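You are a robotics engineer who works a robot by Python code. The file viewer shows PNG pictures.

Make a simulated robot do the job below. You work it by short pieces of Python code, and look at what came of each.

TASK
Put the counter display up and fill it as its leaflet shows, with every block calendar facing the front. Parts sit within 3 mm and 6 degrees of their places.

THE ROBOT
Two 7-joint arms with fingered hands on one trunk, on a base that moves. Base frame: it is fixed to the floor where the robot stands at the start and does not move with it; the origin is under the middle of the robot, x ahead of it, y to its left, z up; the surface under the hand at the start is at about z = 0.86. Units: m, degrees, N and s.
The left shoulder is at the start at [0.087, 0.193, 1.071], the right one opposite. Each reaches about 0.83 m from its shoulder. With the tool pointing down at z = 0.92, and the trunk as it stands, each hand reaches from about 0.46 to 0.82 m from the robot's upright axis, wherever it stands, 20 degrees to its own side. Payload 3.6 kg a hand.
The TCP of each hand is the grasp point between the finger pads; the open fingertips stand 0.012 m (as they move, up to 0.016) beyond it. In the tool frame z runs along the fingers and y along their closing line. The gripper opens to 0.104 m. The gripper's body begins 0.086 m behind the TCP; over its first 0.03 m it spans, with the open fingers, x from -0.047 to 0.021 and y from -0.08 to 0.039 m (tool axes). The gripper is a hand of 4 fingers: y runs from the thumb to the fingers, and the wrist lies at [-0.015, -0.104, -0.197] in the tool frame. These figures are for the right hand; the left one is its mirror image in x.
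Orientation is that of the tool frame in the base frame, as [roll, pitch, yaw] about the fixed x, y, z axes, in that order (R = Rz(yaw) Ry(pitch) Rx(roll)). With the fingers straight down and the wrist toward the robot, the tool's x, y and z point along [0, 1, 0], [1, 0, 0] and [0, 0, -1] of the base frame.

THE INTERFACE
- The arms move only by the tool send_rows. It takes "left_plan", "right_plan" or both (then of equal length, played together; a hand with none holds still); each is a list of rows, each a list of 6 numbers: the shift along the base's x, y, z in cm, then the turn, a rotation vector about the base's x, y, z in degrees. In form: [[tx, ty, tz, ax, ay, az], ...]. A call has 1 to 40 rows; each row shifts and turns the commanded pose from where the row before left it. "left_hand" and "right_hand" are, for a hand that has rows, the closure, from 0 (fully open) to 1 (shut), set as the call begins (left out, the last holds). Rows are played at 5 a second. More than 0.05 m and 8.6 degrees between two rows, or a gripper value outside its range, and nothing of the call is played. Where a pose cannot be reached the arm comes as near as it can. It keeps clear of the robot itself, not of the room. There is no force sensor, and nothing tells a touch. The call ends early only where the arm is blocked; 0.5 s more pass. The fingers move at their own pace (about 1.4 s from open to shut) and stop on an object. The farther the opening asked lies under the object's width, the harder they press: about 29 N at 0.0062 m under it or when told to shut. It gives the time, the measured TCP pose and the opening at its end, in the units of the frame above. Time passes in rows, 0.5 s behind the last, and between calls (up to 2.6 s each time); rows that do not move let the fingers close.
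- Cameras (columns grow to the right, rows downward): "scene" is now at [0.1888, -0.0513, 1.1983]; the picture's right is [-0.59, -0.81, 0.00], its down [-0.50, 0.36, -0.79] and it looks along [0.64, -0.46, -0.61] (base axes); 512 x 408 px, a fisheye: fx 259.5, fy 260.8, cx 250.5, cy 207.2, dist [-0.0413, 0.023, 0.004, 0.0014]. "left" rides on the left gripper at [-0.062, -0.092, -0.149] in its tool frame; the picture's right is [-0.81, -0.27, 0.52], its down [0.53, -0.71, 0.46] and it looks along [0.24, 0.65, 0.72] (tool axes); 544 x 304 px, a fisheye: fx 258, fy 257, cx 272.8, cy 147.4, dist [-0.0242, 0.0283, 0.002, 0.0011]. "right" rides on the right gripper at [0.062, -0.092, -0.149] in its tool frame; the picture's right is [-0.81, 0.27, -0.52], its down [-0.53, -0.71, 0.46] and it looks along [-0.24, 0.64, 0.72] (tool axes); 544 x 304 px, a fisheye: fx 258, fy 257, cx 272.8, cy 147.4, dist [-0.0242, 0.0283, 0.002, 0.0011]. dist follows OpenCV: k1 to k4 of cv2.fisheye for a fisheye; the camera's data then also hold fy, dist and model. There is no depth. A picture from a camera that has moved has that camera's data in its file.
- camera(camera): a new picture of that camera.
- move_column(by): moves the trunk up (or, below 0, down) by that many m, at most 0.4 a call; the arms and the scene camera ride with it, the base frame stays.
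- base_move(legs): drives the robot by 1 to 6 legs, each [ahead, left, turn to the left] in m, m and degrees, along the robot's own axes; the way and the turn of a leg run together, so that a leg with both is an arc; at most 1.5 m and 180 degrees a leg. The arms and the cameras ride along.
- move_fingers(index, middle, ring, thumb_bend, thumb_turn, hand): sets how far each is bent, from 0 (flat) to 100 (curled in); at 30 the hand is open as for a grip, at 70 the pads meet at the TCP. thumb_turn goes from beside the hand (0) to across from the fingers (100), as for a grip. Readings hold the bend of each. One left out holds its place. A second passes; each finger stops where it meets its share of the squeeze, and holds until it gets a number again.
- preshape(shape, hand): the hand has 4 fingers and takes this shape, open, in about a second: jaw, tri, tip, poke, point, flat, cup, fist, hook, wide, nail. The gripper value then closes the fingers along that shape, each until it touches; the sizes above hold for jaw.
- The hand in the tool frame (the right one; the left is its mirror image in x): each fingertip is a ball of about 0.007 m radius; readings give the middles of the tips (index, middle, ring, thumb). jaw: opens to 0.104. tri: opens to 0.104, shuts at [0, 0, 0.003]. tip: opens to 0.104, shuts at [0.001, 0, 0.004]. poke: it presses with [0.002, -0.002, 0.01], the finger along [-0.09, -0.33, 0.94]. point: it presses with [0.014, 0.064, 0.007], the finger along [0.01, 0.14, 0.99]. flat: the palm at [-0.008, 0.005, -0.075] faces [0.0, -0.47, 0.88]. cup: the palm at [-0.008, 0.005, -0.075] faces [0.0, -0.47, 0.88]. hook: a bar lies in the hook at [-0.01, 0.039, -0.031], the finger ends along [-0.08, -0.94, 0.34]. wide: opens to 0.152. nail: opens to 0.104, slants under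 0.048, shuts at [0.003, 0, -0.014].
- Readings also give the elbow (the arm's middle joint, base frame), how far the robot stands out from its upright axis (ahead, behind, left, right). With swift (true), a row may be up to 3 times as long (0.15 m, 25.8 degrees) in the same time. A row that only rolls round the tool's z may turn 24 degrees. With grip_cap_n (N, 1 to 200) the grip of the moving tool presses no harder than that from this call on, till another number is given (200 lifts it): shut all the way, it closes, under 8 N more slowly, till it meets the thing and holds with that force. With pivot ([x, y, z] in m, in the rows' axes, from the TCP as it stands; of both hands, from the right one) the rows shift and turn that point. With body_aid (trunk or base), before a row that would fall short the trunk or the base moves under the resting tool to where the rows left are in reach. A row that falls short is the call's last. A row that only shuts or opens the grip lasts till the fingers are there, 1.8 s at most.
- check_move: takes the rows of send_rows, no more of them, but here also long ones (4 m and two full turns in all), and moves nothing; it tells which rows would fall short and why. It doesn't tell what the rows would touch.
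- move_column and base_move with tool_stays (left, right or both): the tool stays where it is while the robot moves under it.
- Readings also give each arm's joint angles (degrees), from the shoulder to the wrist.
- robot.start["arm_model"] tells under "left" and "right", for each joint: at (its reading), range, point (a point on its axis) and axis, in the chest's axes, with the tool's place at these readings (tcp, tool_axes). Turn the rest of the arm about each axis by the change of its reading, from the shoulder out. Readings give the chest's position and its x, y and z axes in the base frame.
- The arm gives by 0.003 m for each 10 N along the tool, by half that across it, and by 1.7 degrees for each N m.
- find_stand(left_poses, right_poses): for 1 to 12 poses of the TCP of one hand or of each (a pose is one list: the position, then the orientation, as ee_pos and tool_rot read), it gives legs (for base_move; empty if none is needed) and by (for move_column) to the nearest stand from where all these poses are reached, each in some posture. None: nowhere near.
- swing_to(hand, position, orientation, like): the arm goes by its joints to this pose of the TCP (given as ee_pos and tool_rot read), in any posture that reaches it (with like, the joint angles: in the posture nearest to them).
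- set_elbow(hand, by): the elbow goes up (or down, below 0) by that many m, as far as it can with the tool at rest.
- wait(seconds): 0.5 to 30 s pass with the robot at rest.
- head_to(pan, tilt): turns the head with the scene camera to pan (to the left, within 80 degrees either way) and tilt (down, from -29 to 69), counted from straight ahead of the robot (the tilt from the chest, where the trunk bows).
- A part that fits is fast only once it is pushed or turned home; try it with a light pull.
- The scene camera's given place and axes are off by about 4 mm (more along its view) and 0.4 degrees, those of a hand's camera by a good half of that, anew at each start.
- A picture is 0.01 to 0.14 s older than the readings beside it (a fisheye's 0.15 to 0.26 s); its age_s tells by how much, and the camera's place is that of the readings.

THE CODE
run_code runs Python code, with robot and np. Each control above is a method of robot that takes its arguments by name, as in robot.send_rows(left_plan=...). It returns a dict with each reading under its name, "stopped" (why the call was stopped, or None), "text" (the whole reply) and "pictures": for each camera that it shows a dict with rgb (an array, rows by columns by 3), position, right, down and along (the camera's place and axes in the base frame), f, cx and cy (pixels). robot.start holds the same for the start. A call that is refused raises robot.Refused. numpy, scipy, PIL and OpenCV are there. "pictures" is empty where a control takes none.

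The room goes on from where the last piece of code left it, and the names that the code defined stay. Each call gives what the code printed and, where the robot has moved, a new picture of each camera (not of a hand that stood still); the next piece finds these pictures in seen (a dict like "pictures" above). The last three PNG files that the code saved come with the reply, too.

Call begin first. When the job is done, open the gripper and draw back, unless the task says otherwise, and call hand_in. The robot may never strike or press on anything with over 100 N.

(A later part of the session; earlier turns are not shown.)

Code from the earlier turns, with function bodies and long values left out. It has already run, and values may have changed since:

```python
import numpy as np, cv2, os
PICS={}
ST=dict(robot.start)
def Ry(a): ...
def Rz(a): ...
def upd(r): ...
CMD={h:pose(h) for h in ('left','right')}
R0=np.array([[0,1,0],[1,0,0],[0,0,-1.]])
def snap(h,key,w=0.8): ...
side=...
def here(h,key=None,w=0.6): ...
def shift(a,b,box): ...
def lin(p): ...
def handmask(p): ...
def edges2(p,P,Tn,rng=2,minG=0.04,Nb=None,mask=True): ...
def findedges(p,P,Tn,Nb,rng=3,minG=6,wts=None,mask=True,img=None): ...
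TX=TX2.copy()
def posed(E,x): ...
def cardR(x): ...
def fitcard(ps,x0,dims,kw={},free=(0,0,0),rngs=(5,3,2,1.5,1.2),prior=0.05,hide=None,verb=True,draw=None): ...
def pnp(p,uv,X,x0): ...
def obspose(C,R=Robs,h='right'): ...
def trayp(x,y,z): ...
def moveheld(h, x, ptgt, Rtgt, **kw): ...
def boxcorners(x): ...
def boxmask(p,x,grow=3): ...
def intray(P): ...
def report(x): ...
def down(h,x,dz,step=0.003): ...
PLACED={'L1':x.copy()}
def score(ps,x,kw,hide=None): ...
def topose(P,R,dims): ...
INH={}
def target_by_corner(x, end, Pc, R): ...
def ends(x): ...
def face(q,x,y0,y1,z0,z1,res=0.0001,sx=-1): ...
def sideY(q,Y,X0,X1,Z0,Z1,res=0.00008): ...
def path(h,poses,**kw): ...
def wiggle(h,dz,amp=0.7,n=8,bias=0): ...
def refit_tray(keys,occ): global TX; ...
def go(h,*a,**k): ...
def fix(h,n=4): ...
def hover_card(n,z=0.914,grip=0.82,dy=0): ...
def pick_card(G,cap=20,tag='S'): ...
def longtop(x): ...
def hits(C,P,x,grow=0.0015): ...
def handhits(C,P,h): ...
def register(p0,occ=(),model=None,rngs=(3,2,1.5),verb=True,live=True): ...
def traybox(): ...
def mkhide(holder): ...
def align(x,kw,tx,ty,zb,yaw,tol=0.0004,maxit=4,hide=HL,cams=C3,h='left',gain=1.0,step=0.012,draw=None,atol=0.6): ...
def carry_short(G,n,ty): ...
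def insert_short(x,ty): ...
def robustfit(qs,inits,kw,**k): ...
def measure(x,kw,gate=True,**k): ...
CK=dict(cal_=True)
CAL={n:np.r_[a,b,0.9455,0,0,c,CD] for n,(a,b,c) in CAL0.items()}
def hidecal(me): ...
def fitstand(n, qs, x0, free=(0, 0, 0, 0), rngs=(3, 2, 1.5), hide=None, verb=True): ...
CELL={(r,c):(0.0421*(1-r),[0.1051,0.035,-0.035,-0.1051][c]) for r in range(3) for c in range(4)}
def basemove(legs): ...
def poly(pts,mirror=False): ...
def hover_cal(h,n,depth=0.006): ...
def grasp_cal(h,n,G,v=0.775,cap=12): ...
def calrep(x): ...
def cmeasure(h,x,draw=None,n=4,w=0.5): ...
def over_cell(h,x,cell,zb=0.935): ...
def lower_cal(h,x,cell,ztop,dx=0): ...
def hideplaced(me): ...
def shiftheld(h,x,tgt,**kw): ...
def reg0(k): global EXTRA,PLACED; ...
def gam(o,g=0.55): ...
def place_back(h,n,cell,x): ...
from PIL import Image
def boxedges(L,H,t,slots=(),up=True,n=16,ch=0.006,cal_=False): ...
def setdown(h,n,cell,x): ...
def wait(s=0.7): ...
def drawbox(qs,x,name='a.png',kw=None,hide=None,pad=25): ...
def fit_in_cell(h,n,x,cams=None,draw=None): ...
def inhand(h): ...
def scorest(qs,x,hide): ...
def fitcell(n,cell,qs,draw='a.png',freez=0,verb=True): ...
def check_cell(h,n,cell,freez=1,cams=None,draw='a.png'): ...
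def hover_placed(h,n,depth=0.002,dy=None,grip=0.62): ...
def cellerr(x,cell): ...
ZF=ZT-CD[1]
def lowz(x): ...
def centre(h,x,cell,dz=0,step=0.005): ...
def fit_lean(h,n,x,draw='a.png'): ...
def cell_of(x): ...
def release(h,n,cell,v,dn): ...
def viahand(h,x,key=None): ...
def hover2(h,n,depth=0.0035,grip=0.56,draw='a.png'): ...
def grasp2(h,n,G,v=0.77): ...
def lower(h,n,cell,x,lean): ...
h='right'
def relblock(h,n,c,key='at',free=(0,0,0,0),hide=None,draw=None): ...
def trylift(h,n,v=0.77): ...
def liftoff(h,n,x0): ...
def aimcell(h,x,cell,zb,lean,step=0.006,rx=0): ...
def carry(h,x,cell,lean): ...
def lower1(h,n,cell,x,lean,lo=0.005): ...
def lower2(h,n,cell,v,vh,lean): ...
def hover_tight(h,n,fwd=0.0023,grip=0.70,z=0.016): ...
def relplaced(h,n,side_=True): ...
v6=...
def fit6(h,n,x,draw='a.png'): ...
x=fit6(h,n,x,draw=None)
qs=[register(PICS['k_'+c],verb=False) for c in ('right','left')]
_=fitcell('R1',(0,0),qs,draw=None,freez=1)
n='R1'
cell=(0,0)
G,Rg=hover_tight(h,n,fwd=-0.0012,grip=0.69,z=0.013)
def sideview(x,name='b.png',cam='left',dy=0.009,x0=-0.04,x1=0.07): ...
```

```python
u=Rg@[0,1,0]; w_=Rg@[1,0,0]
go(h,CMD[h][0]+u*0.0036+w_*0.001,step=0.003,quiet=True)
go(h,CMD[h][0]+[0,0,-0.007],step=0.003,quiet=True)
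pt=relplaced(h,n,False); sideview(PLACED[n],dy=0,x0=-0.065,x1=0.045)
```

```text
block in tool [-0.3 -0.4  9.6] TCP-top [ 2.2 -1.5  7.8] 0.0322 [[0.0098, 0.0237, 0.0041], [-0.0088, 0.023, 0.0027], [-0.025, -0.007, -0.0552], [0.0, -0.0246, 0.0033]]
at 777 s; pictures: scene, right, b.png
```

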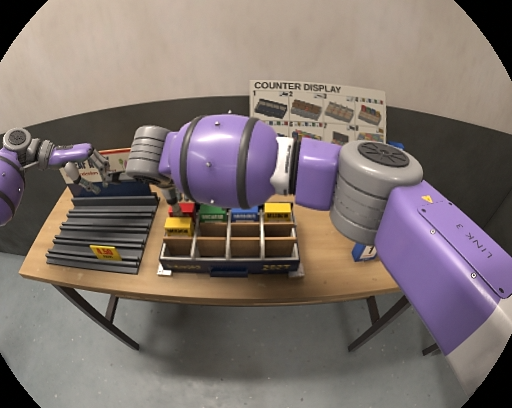

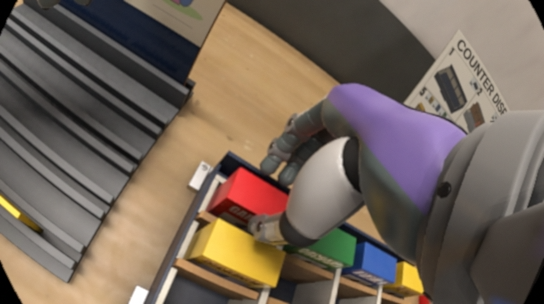

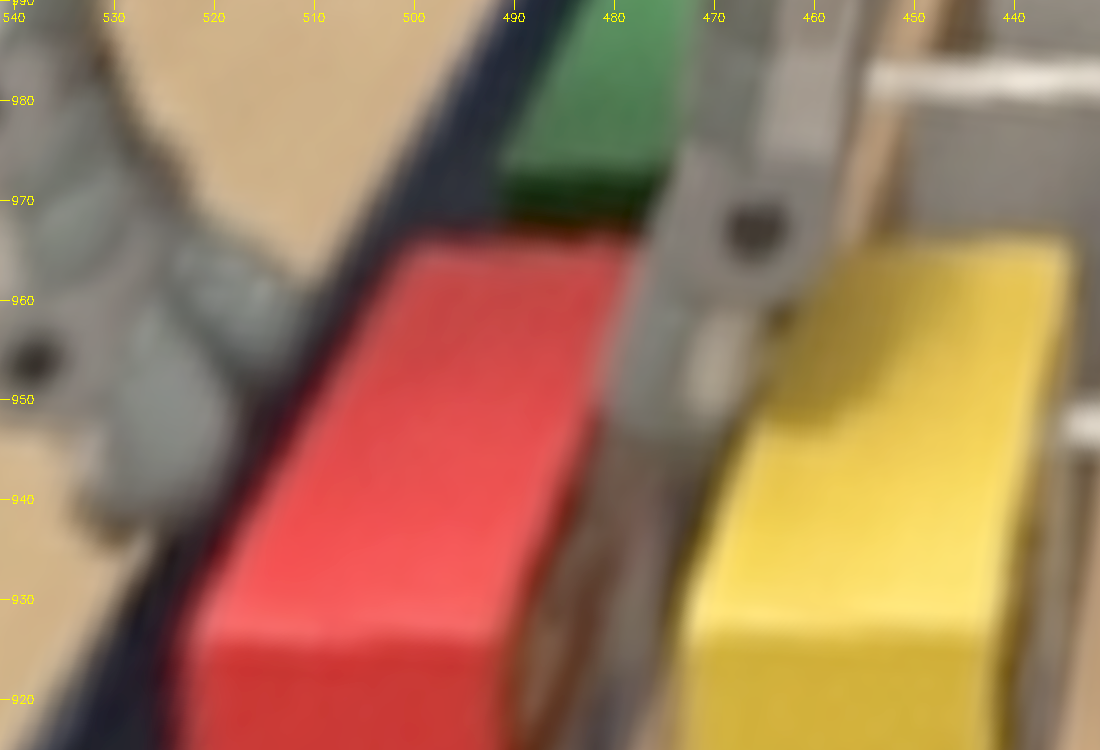

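```python
go(h,CMD[h][0]+u*0.0006+[0,0,-0.0085],step=0.002,quiet=True)
pt=relplaced(h,n,False); sideview(PLACED[n],dy=0,x0=-0.065,x1=0.045)
go(h,CMD[h][0]-u*0.002,step=0.0007,grip=0.77,extra=4,quiet=True); print(ST[h+'_gripper_width'],ST[h+'_fingertips'],ST[h+'_bend'])
x=PLACED[n].copy()
x=shiftheld(h,x,x[:3]+[0,0,0.004],step=0.002)
x=fit6(h,n,x)
```

```text
block in tool [-0.  -0.9  0.9] TCP-top [ 3.4 -1.2 -0.2] 0.0315 [[0.0098, 0.0237, 0.0041], [-0.0088, 0.023, 0.0027], [-0.025, -0.007, -0.0552], [-0.0002, -0.0245, 0.0032]]
0.0255 [[0.0088, 0.0189, 0.0038], [-0.0088, 0.0184, 0.0028], [-0.0246, -0.004, -0.0659], [0.0003, -0.0191, 0.0036]] [61.0, 61.0, 100.0, 61.0, 100.0]
  foot [  1.7  -0.4 865.7] top [4.  0.8] low 1.9 [-0.8  1.6] yaw 1.1 sc 35 [60.0, 61.0, 100.0, 61.0, 100.0] 0.0246
at 782 s; pictures: scene, right, b.png, a.png
```

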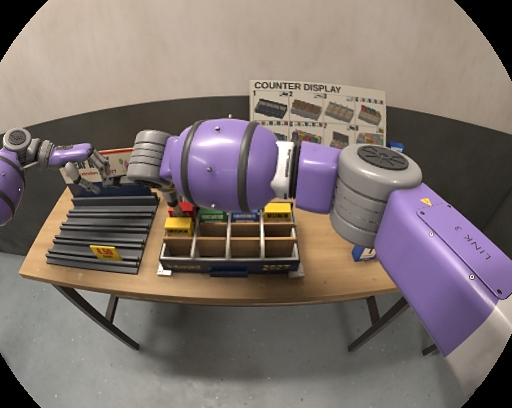

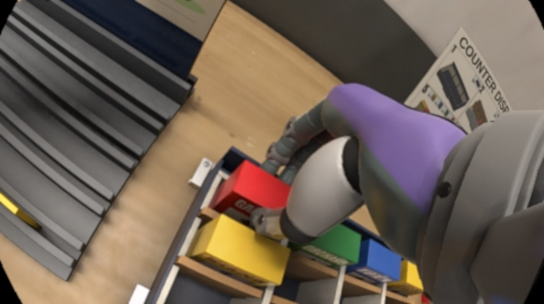

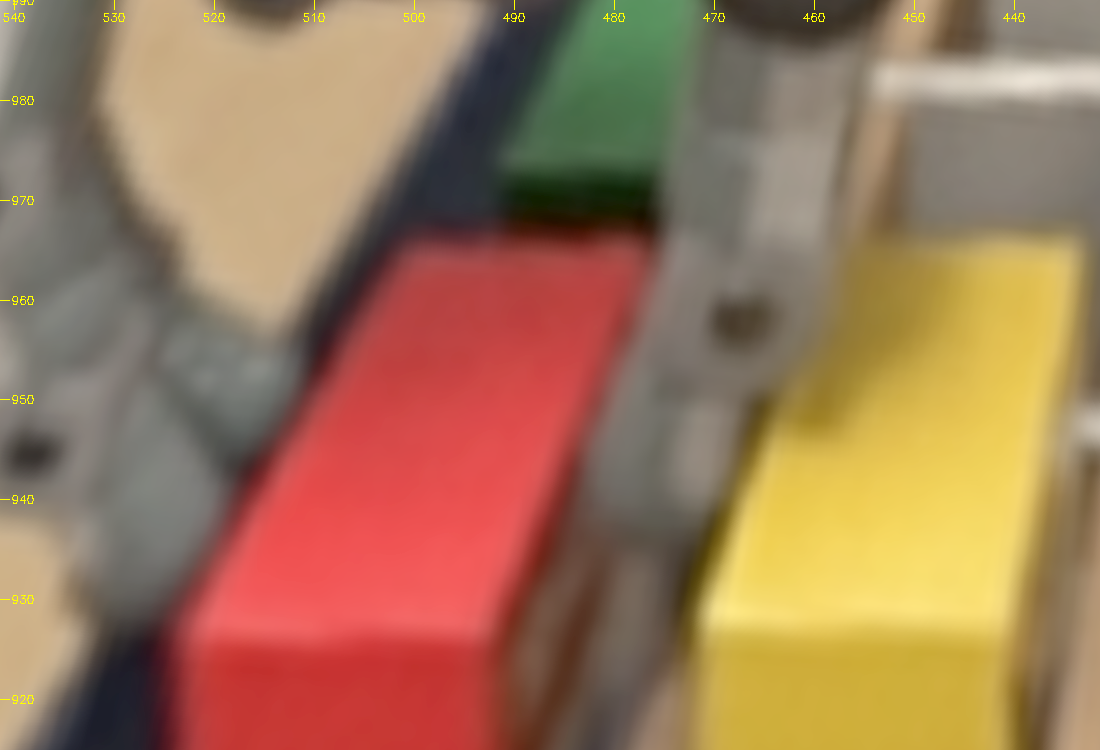

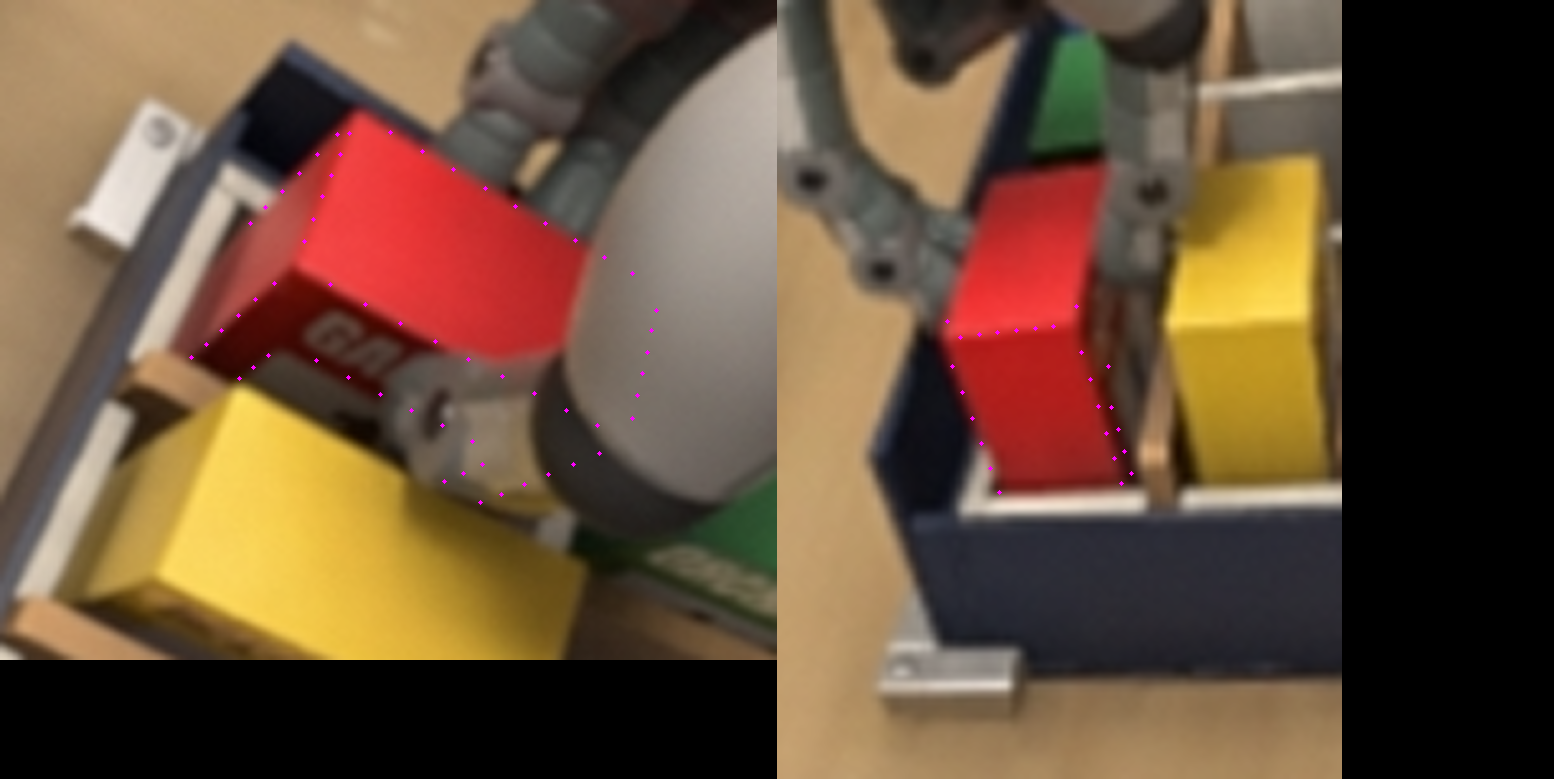

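```python
go(h,CMD[h][0]+[-0.0015,-0.0003,0.0005],step=0.001,quiet=True); x[:3]+=[-0.0015,-0.0003,0.0005]
x=fit6(h,n,x)
```

```text
foot [  2.5   1.3 865.2] top [2.4 0.6] low 2.0 [ 0.4 -0. ] yaw 0.7 sc 34 [60.0, 60.0, 98.0, 62.0, 100.0] 0.0222
at 783 s; pictures: scene, a.png
```

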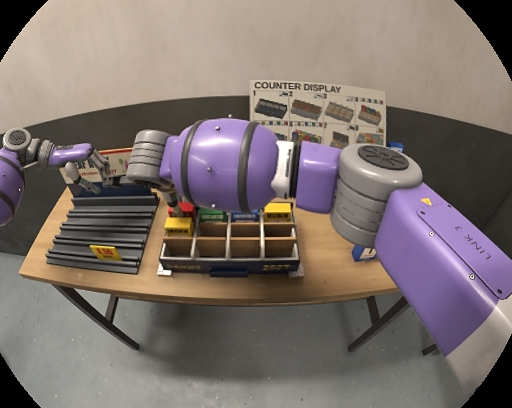

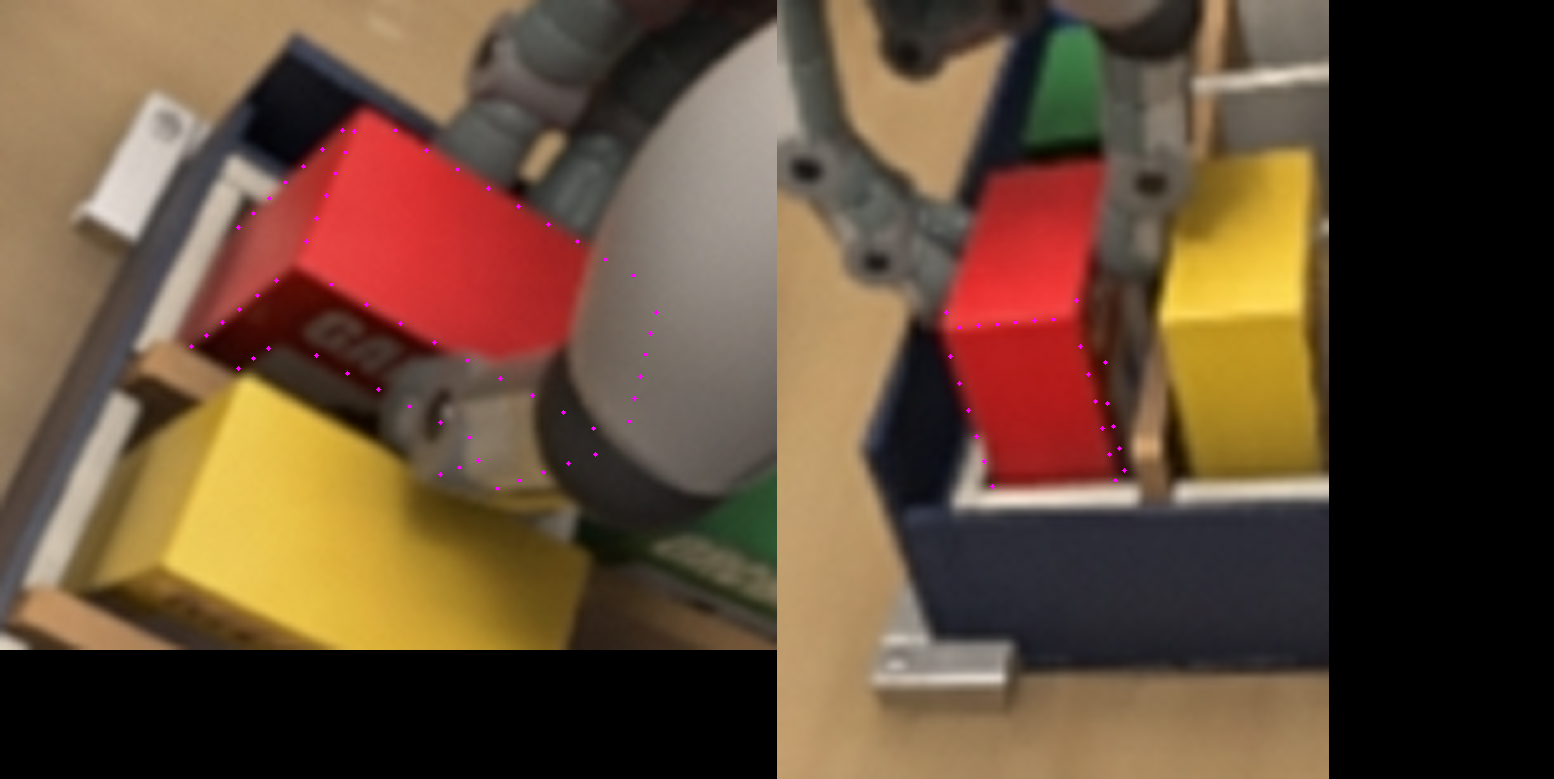

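```python
R=Rz(TX[2])@Ry(0.9); tx,ty=CELL[cell]
x=moveheld(h,x,trayp(tx+0.0002,ty-0.0002,calrep(x)[2])+R@[0,0,x[7]],R,step=0.001,astep=0.5,quiet=True)
x=fit6(h,n,x)
```

```text
foot [ -0.7  -0.  866.2] top [ 0.9 -0.1] low 2.9 [0.1 1.1] yaw 0.0 sc 36 [61.0, 60.0, 99.0, 61.0, 100.0] 0.0244
at 785 s; pictures: scene, a.png
```

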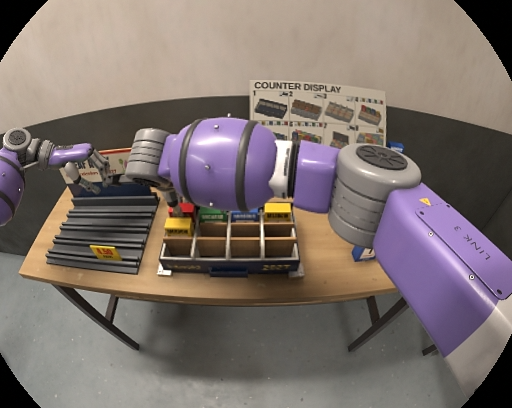

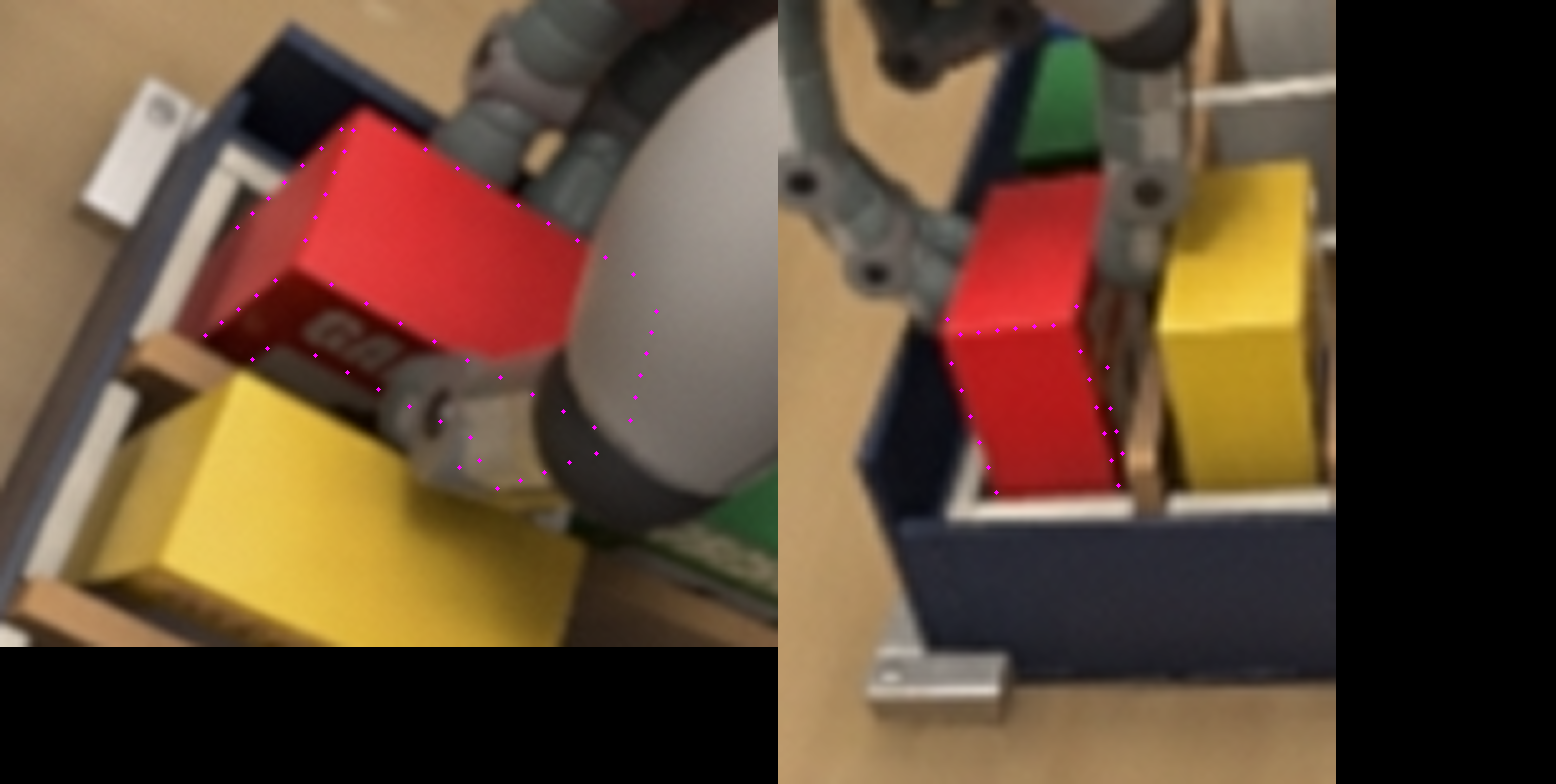

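```python
go(h,CMD[h][0]+[0.0004,0,-0.0031],step=0.0012,quiet=True); x[:3]+=[0.0004,0,-0.003]
x=fit6(h,n,x)
if lowz(x)-ZF>0.0006:
    go(h,CMD[h][0]+[0,0,-(lowz(x)-ZF)],step=0.0012,quiet=True); x=fit6(h,n,x)
```

```text
foot [  0.1   1.6 863.4] top [1.8 0.5] low -0.2 [0.7 1.1] yaw 0.1 sc 33 [60.0, 60.0, 99.0, 61.0, 100.0] 0.0242
at 787 s; pictures: scene, a.png
```

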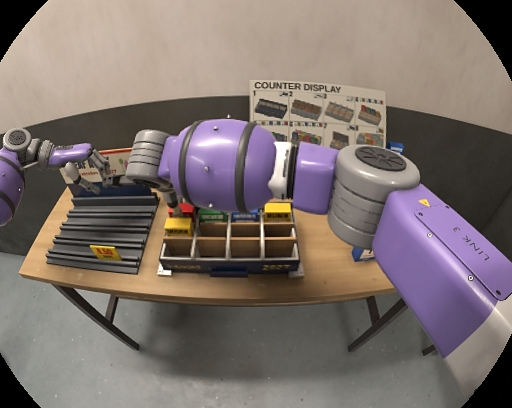

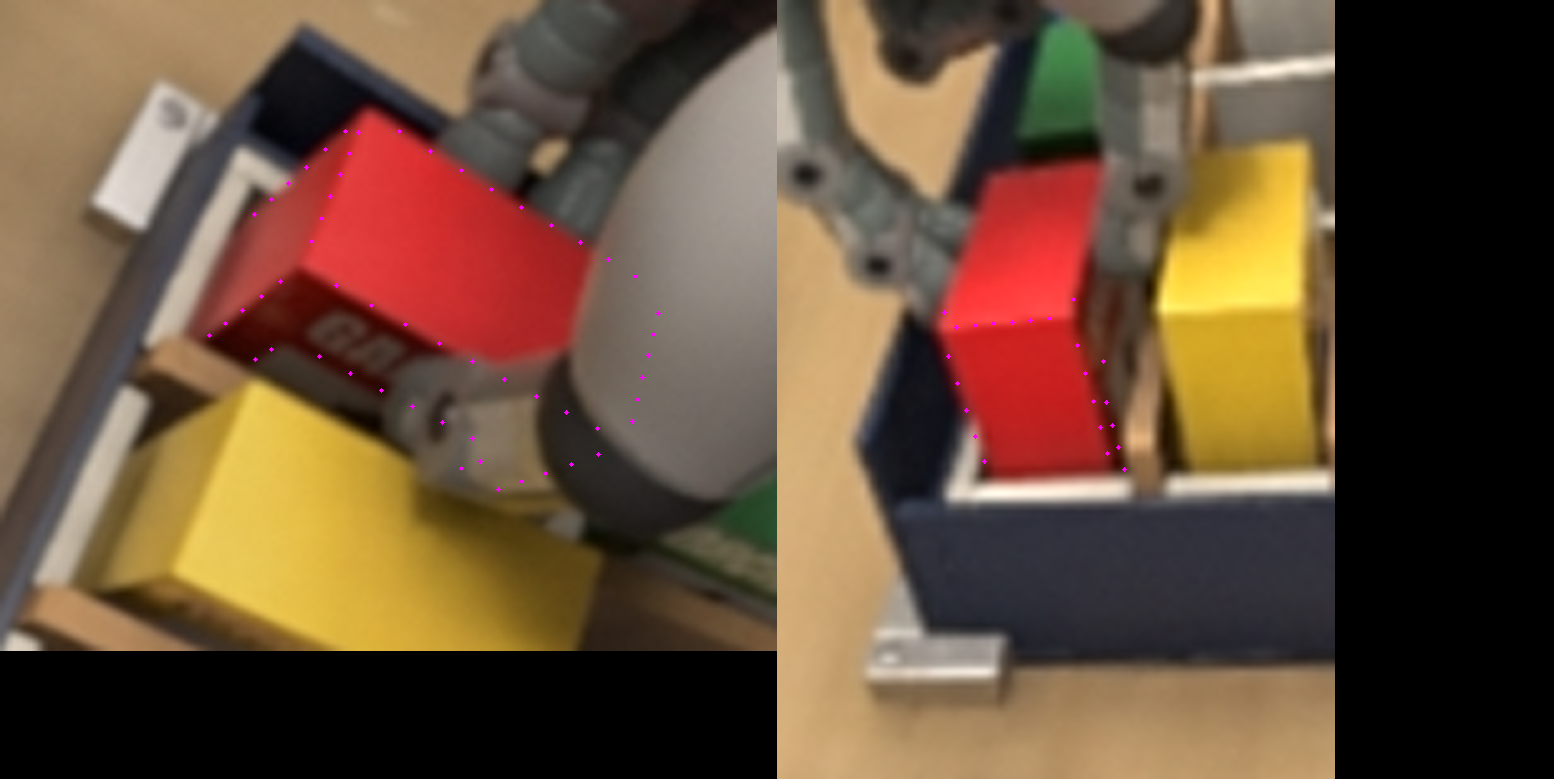

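```python
P0=CMD[h][0].copy()
go(h,P0+[0,0,0.0015],step=0.001,quiet=True); go(h,P0+[0,-0.0019,0.0015],step=0.001,quiet=True); go(h,P0+[0,-0.0019,0],step=0.001,quiet=True); x[1]-=0.0019
x=fit6(h,n,x)
```

```text
foot [  0.3  -1.9 862.9] top [ 1.7 -2.3] low -0.5 [0.2 0.9] yaw -0.3 sc 34 [61.0, 61.0, 100.0, 61.0, 100.0] 0.0247
at 790 s; pictures: scene, a.png
```

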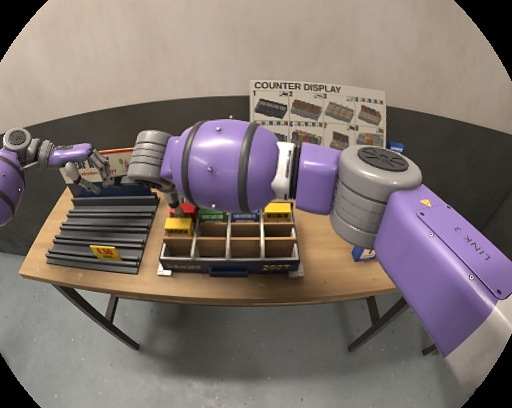

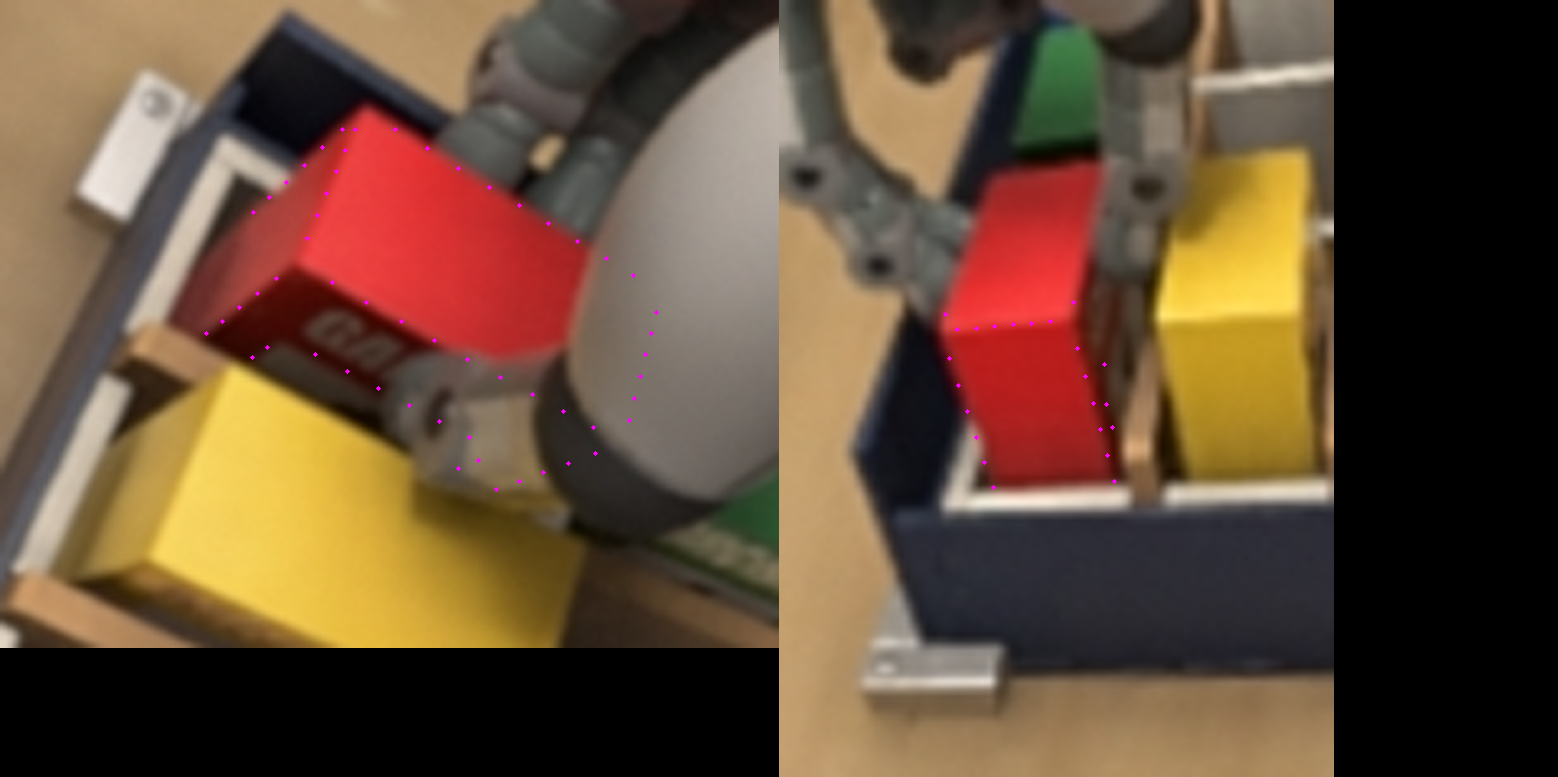

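```python
r=upd(robot.move_fingers(index=54,middle=54,hand=h)); wait(0.8); print(ST[h+'_fingertips'])
x=fit6(h,n,x)
```

```text
[[0.0086, 0.0267, 0.0041], [-0.0069, 0.0274, 0.0032], [-0.0247, -0.0037, -0.0646], [0.0006, -0.0205, 0.003]]
  foot [  1.4  -2.1 863.1] top [ 3.6 -2.3] low -0.3 [0.1 1.5] yaw -0.1 sc 32 [55.0, 55.0, 100.0, 60.0, 100.0] 0.0326
at 792 s; pictures: scene, right, a.png
```

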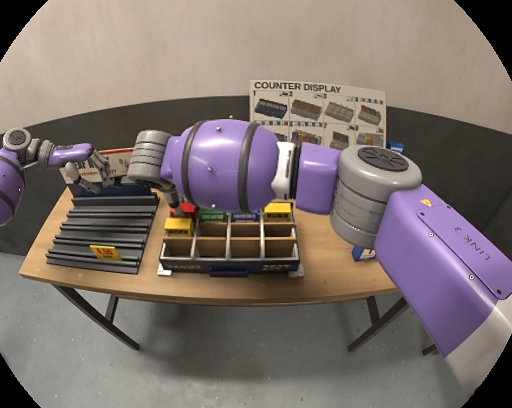

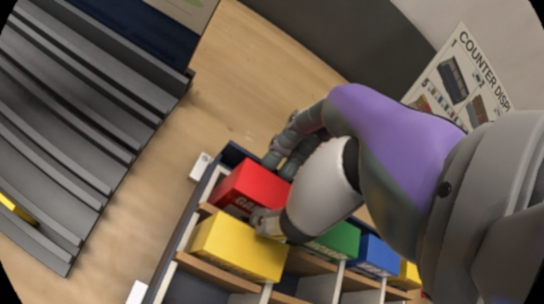

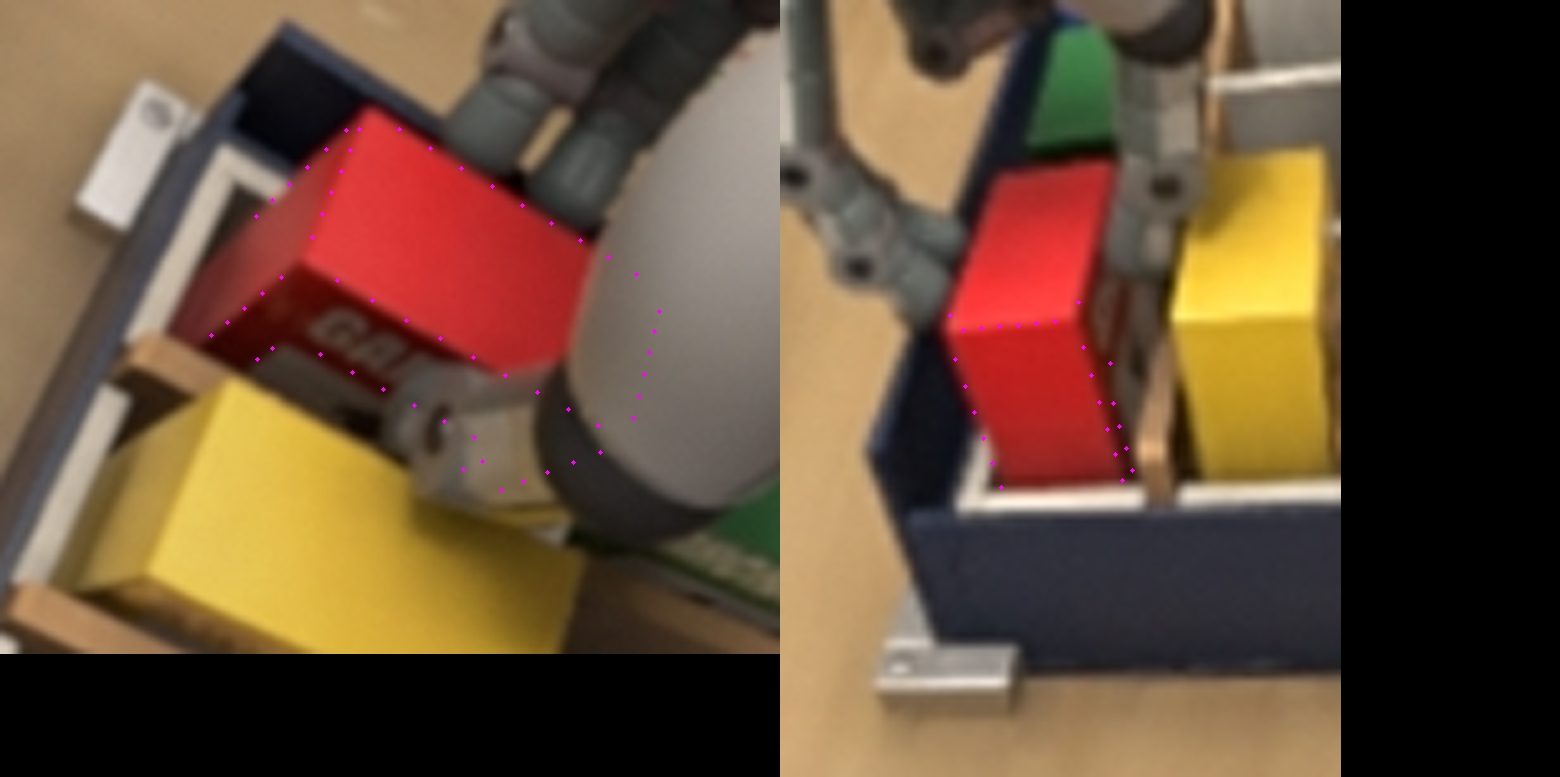

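```python
go(h,grip=0.77,extra=4,quiet=True); print(ST[h+'_fingertips'])
go(h,CMD[h][0]+[0,0,0.0022],step=0.001,quiet=True); x[2]+=0.002
x=fit6(h,n,x)
def finecentre(h,n,x,aim=(0,0),tol=0.6,it=4,zlow=0.0012):
    cell=cell_of(x)
    for i in range(it):
        f=cellerr(x,cell)[:2]; t=(intray(x[:3])[0,:2]-CELL[cell])*1000
        e=np.array([f[0],0.5*(f[1]+t[1])])-aim; lo=lowz(x)-ZF
        if np.abs(e).max()<tol and lo<zlow+0.0008: break
        d=np.r_[-(Rz(TX[2])@np.r_[np.clip(e,-2,2)*1e-3*0.7,0])[:2],np.clip(zlow-lo,-0.004,0.001)]
        x=shiftheld(h,x,x[:3]+d,step=0.0012); x=fit6(h,n,x)
    return x
x=finecentre(h,n,x,aim=(-0.5,0))
```

```text
[[0.0083, 0.0196, 0.0038], [-0.009, 0.0196, 0.0046], [-0.0245, -0.0071, -0.061], [-0.0004, -0.0169, 0.0021]]
  foot [  1.4  -0.9 864.8] top [ 3.8 -1.2] low 1.3 [0.2 1.6] yaw -0.7 sc 34 [59.0, 59.0, 100.0, 61.0, 100.0] 0.0258
  foot [  0.3   0.3 865. ] top [ 2.5 -0. ] low 1.6 [0.2 1.5] yaw -0.8 sc 32 [59.0, 59.0, 100.0, 61.0, 100.0] 0.0258
  foot [ -1.1   0.3 864.6] top [ 1.5 -0.1] low 1.1 [0.2 1.7] yaw -1.0 sc 32 [59.0, 59.0, 100.0, 61.0, 100.0] 0.0258
  foot [ -1.2  -0.9 865.4] top [ 1.6 -1.1] low 1.9 [0.1 1.9] yaw -1.1 sc 31 [59.0, 59.0, 100.0, 61.0, 100.0] 0.0258
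  foot [ -2.    0.6 863.7] top [ 1.7 -0. ] low -0.0 [0.4 2.5] yaw -1.1 sc 33 [60.0, 60.0, 100.0, 61.0, 100.0] 0.0248
at 799 s; pictures: scene, right, a.png
```

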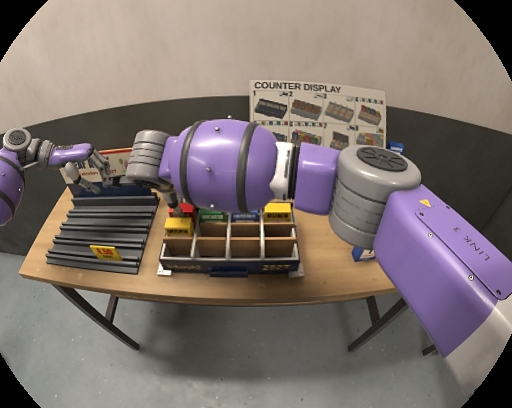

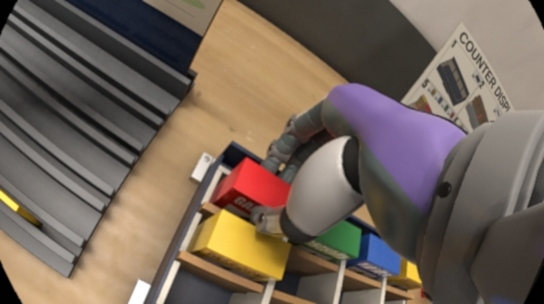

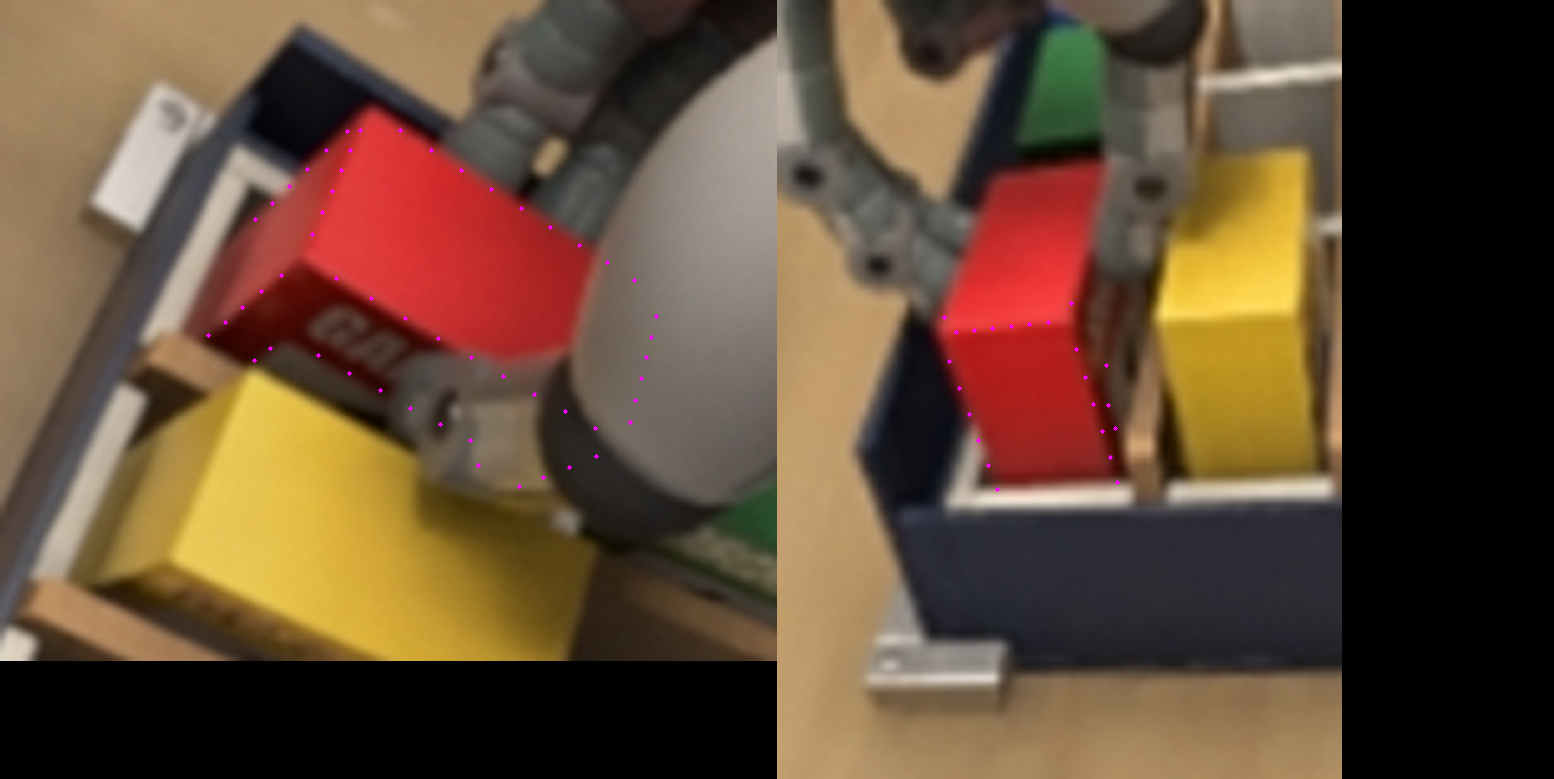

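```python
r=upd(robot.move_fingers(index=53,middle=53,hand=h)); wait(0.8)
x=fit6(h,n,x,draw=None)
go(h,CMD[h][0]+[0.0,0,0.004],step=0.001,quiet=True)
go(h,CMD[h][0]+[0,0,0.018],step=0.003,quiet=True)
go(h,CMD[h][0]+[-0.03,-0.05,0.04],Rz(TX[2])@R0,quiet=True,grip=0.68)
v=check_cell(h,n,cell)
qs=[register(PICS['k_'+c],verb=False) for c in ('right','left')]
PLACED['Y2']=fitcell('Y2',(1,0),qs,draw=None,freez=1)
```

```text
foot [  2.3  -0.2 862.9] top [ 3.3 -0.5] low -0.4 [0.2 0.7] yaw -1.5 sc 32 [54.0, 53.0, 100.0, 60.0, 100.0] 0.0326
R1 in (0, 0) off mm [ 1.7 -0.4  0.1] yaw -2.0 score 58
Y2 in (1, 0) off mm [-0.5  0.1  0.3] yaw -0.2 score 55
at 806 s; pictures: scene, right, a.png
```

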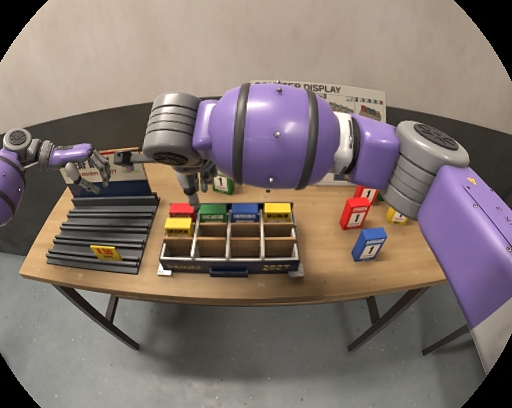

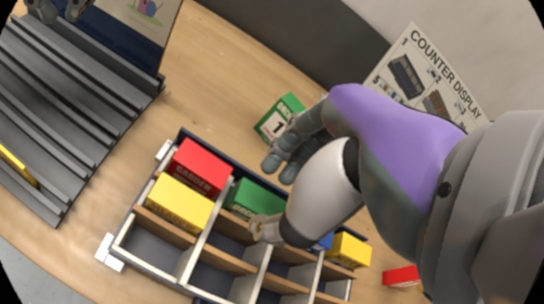

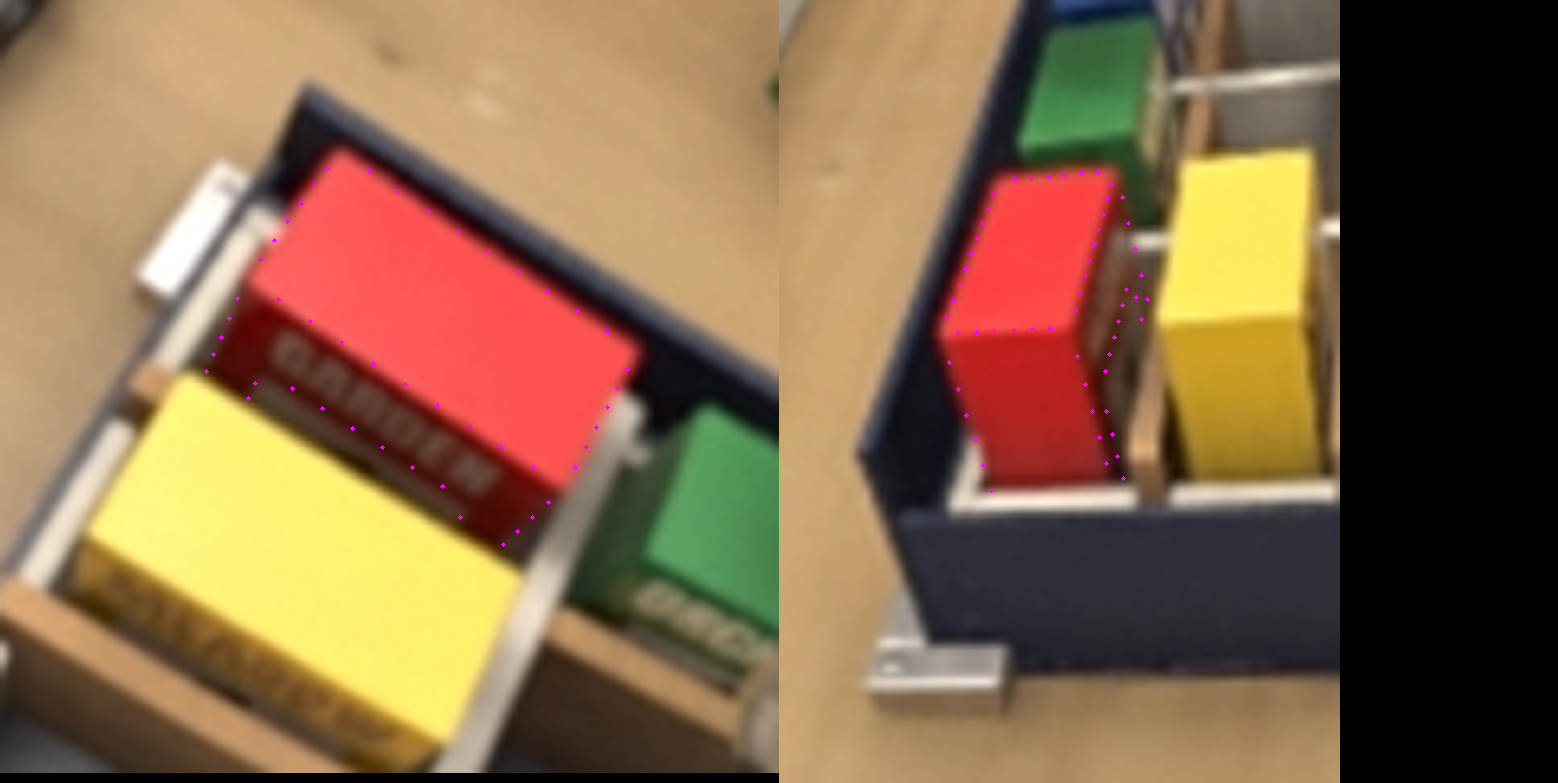

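```python
def pick3(h,n,depth=0.002,want=0.0):
    G,Rg=hover2(h,n,depth=depth,draw=None)
    go(h,G+[0,0,0.012],step=0.01,quiet=True); go(h,G,step=0.005,quiet=True)
    for i in range(3):
        pt,v=relblock(h,n,CAL[n],draw='b.png'); print('at height',np.round(pt*1000,1))
        e=np.r_[pt[0]-want,0,0]
        if abs(e[0])<0.0006: break
        go(h,CMD[h][0]+Rg@e*0.7,step=0.001,quiet=True)
    return trylift(h,n)
h='right'; n='R2'; cell=(1,1)
go(h,CMD[h][0]+[0,0,0.03],quiet=True)
x,x0=pick3(h,n)
```

```text
R2 75 res 0.47 [ 522.5 -167.4  943. ] yaw 7.3 [27.6 84.2 27.1]
rel [-0.8  3.8 36.4] shift [ 1.9 -1.   0. ] z err 2.1 dyaw 0.1
at height [ 1.4  2.2 -0.2]
at height [ 0.4  1.8 -0.6]
62/0.27 sd [0.61 0.17 1.  ] [0.12 0.2  0.21]
score 40 tilt [-0.3  0.1  0.8] inhand (array([ 1.1,  1. , -4.5]), array([-0.35,  0.17,  0.68])) 0.0256
at 820 s; pictures: scene, right, b.png, a.png
```

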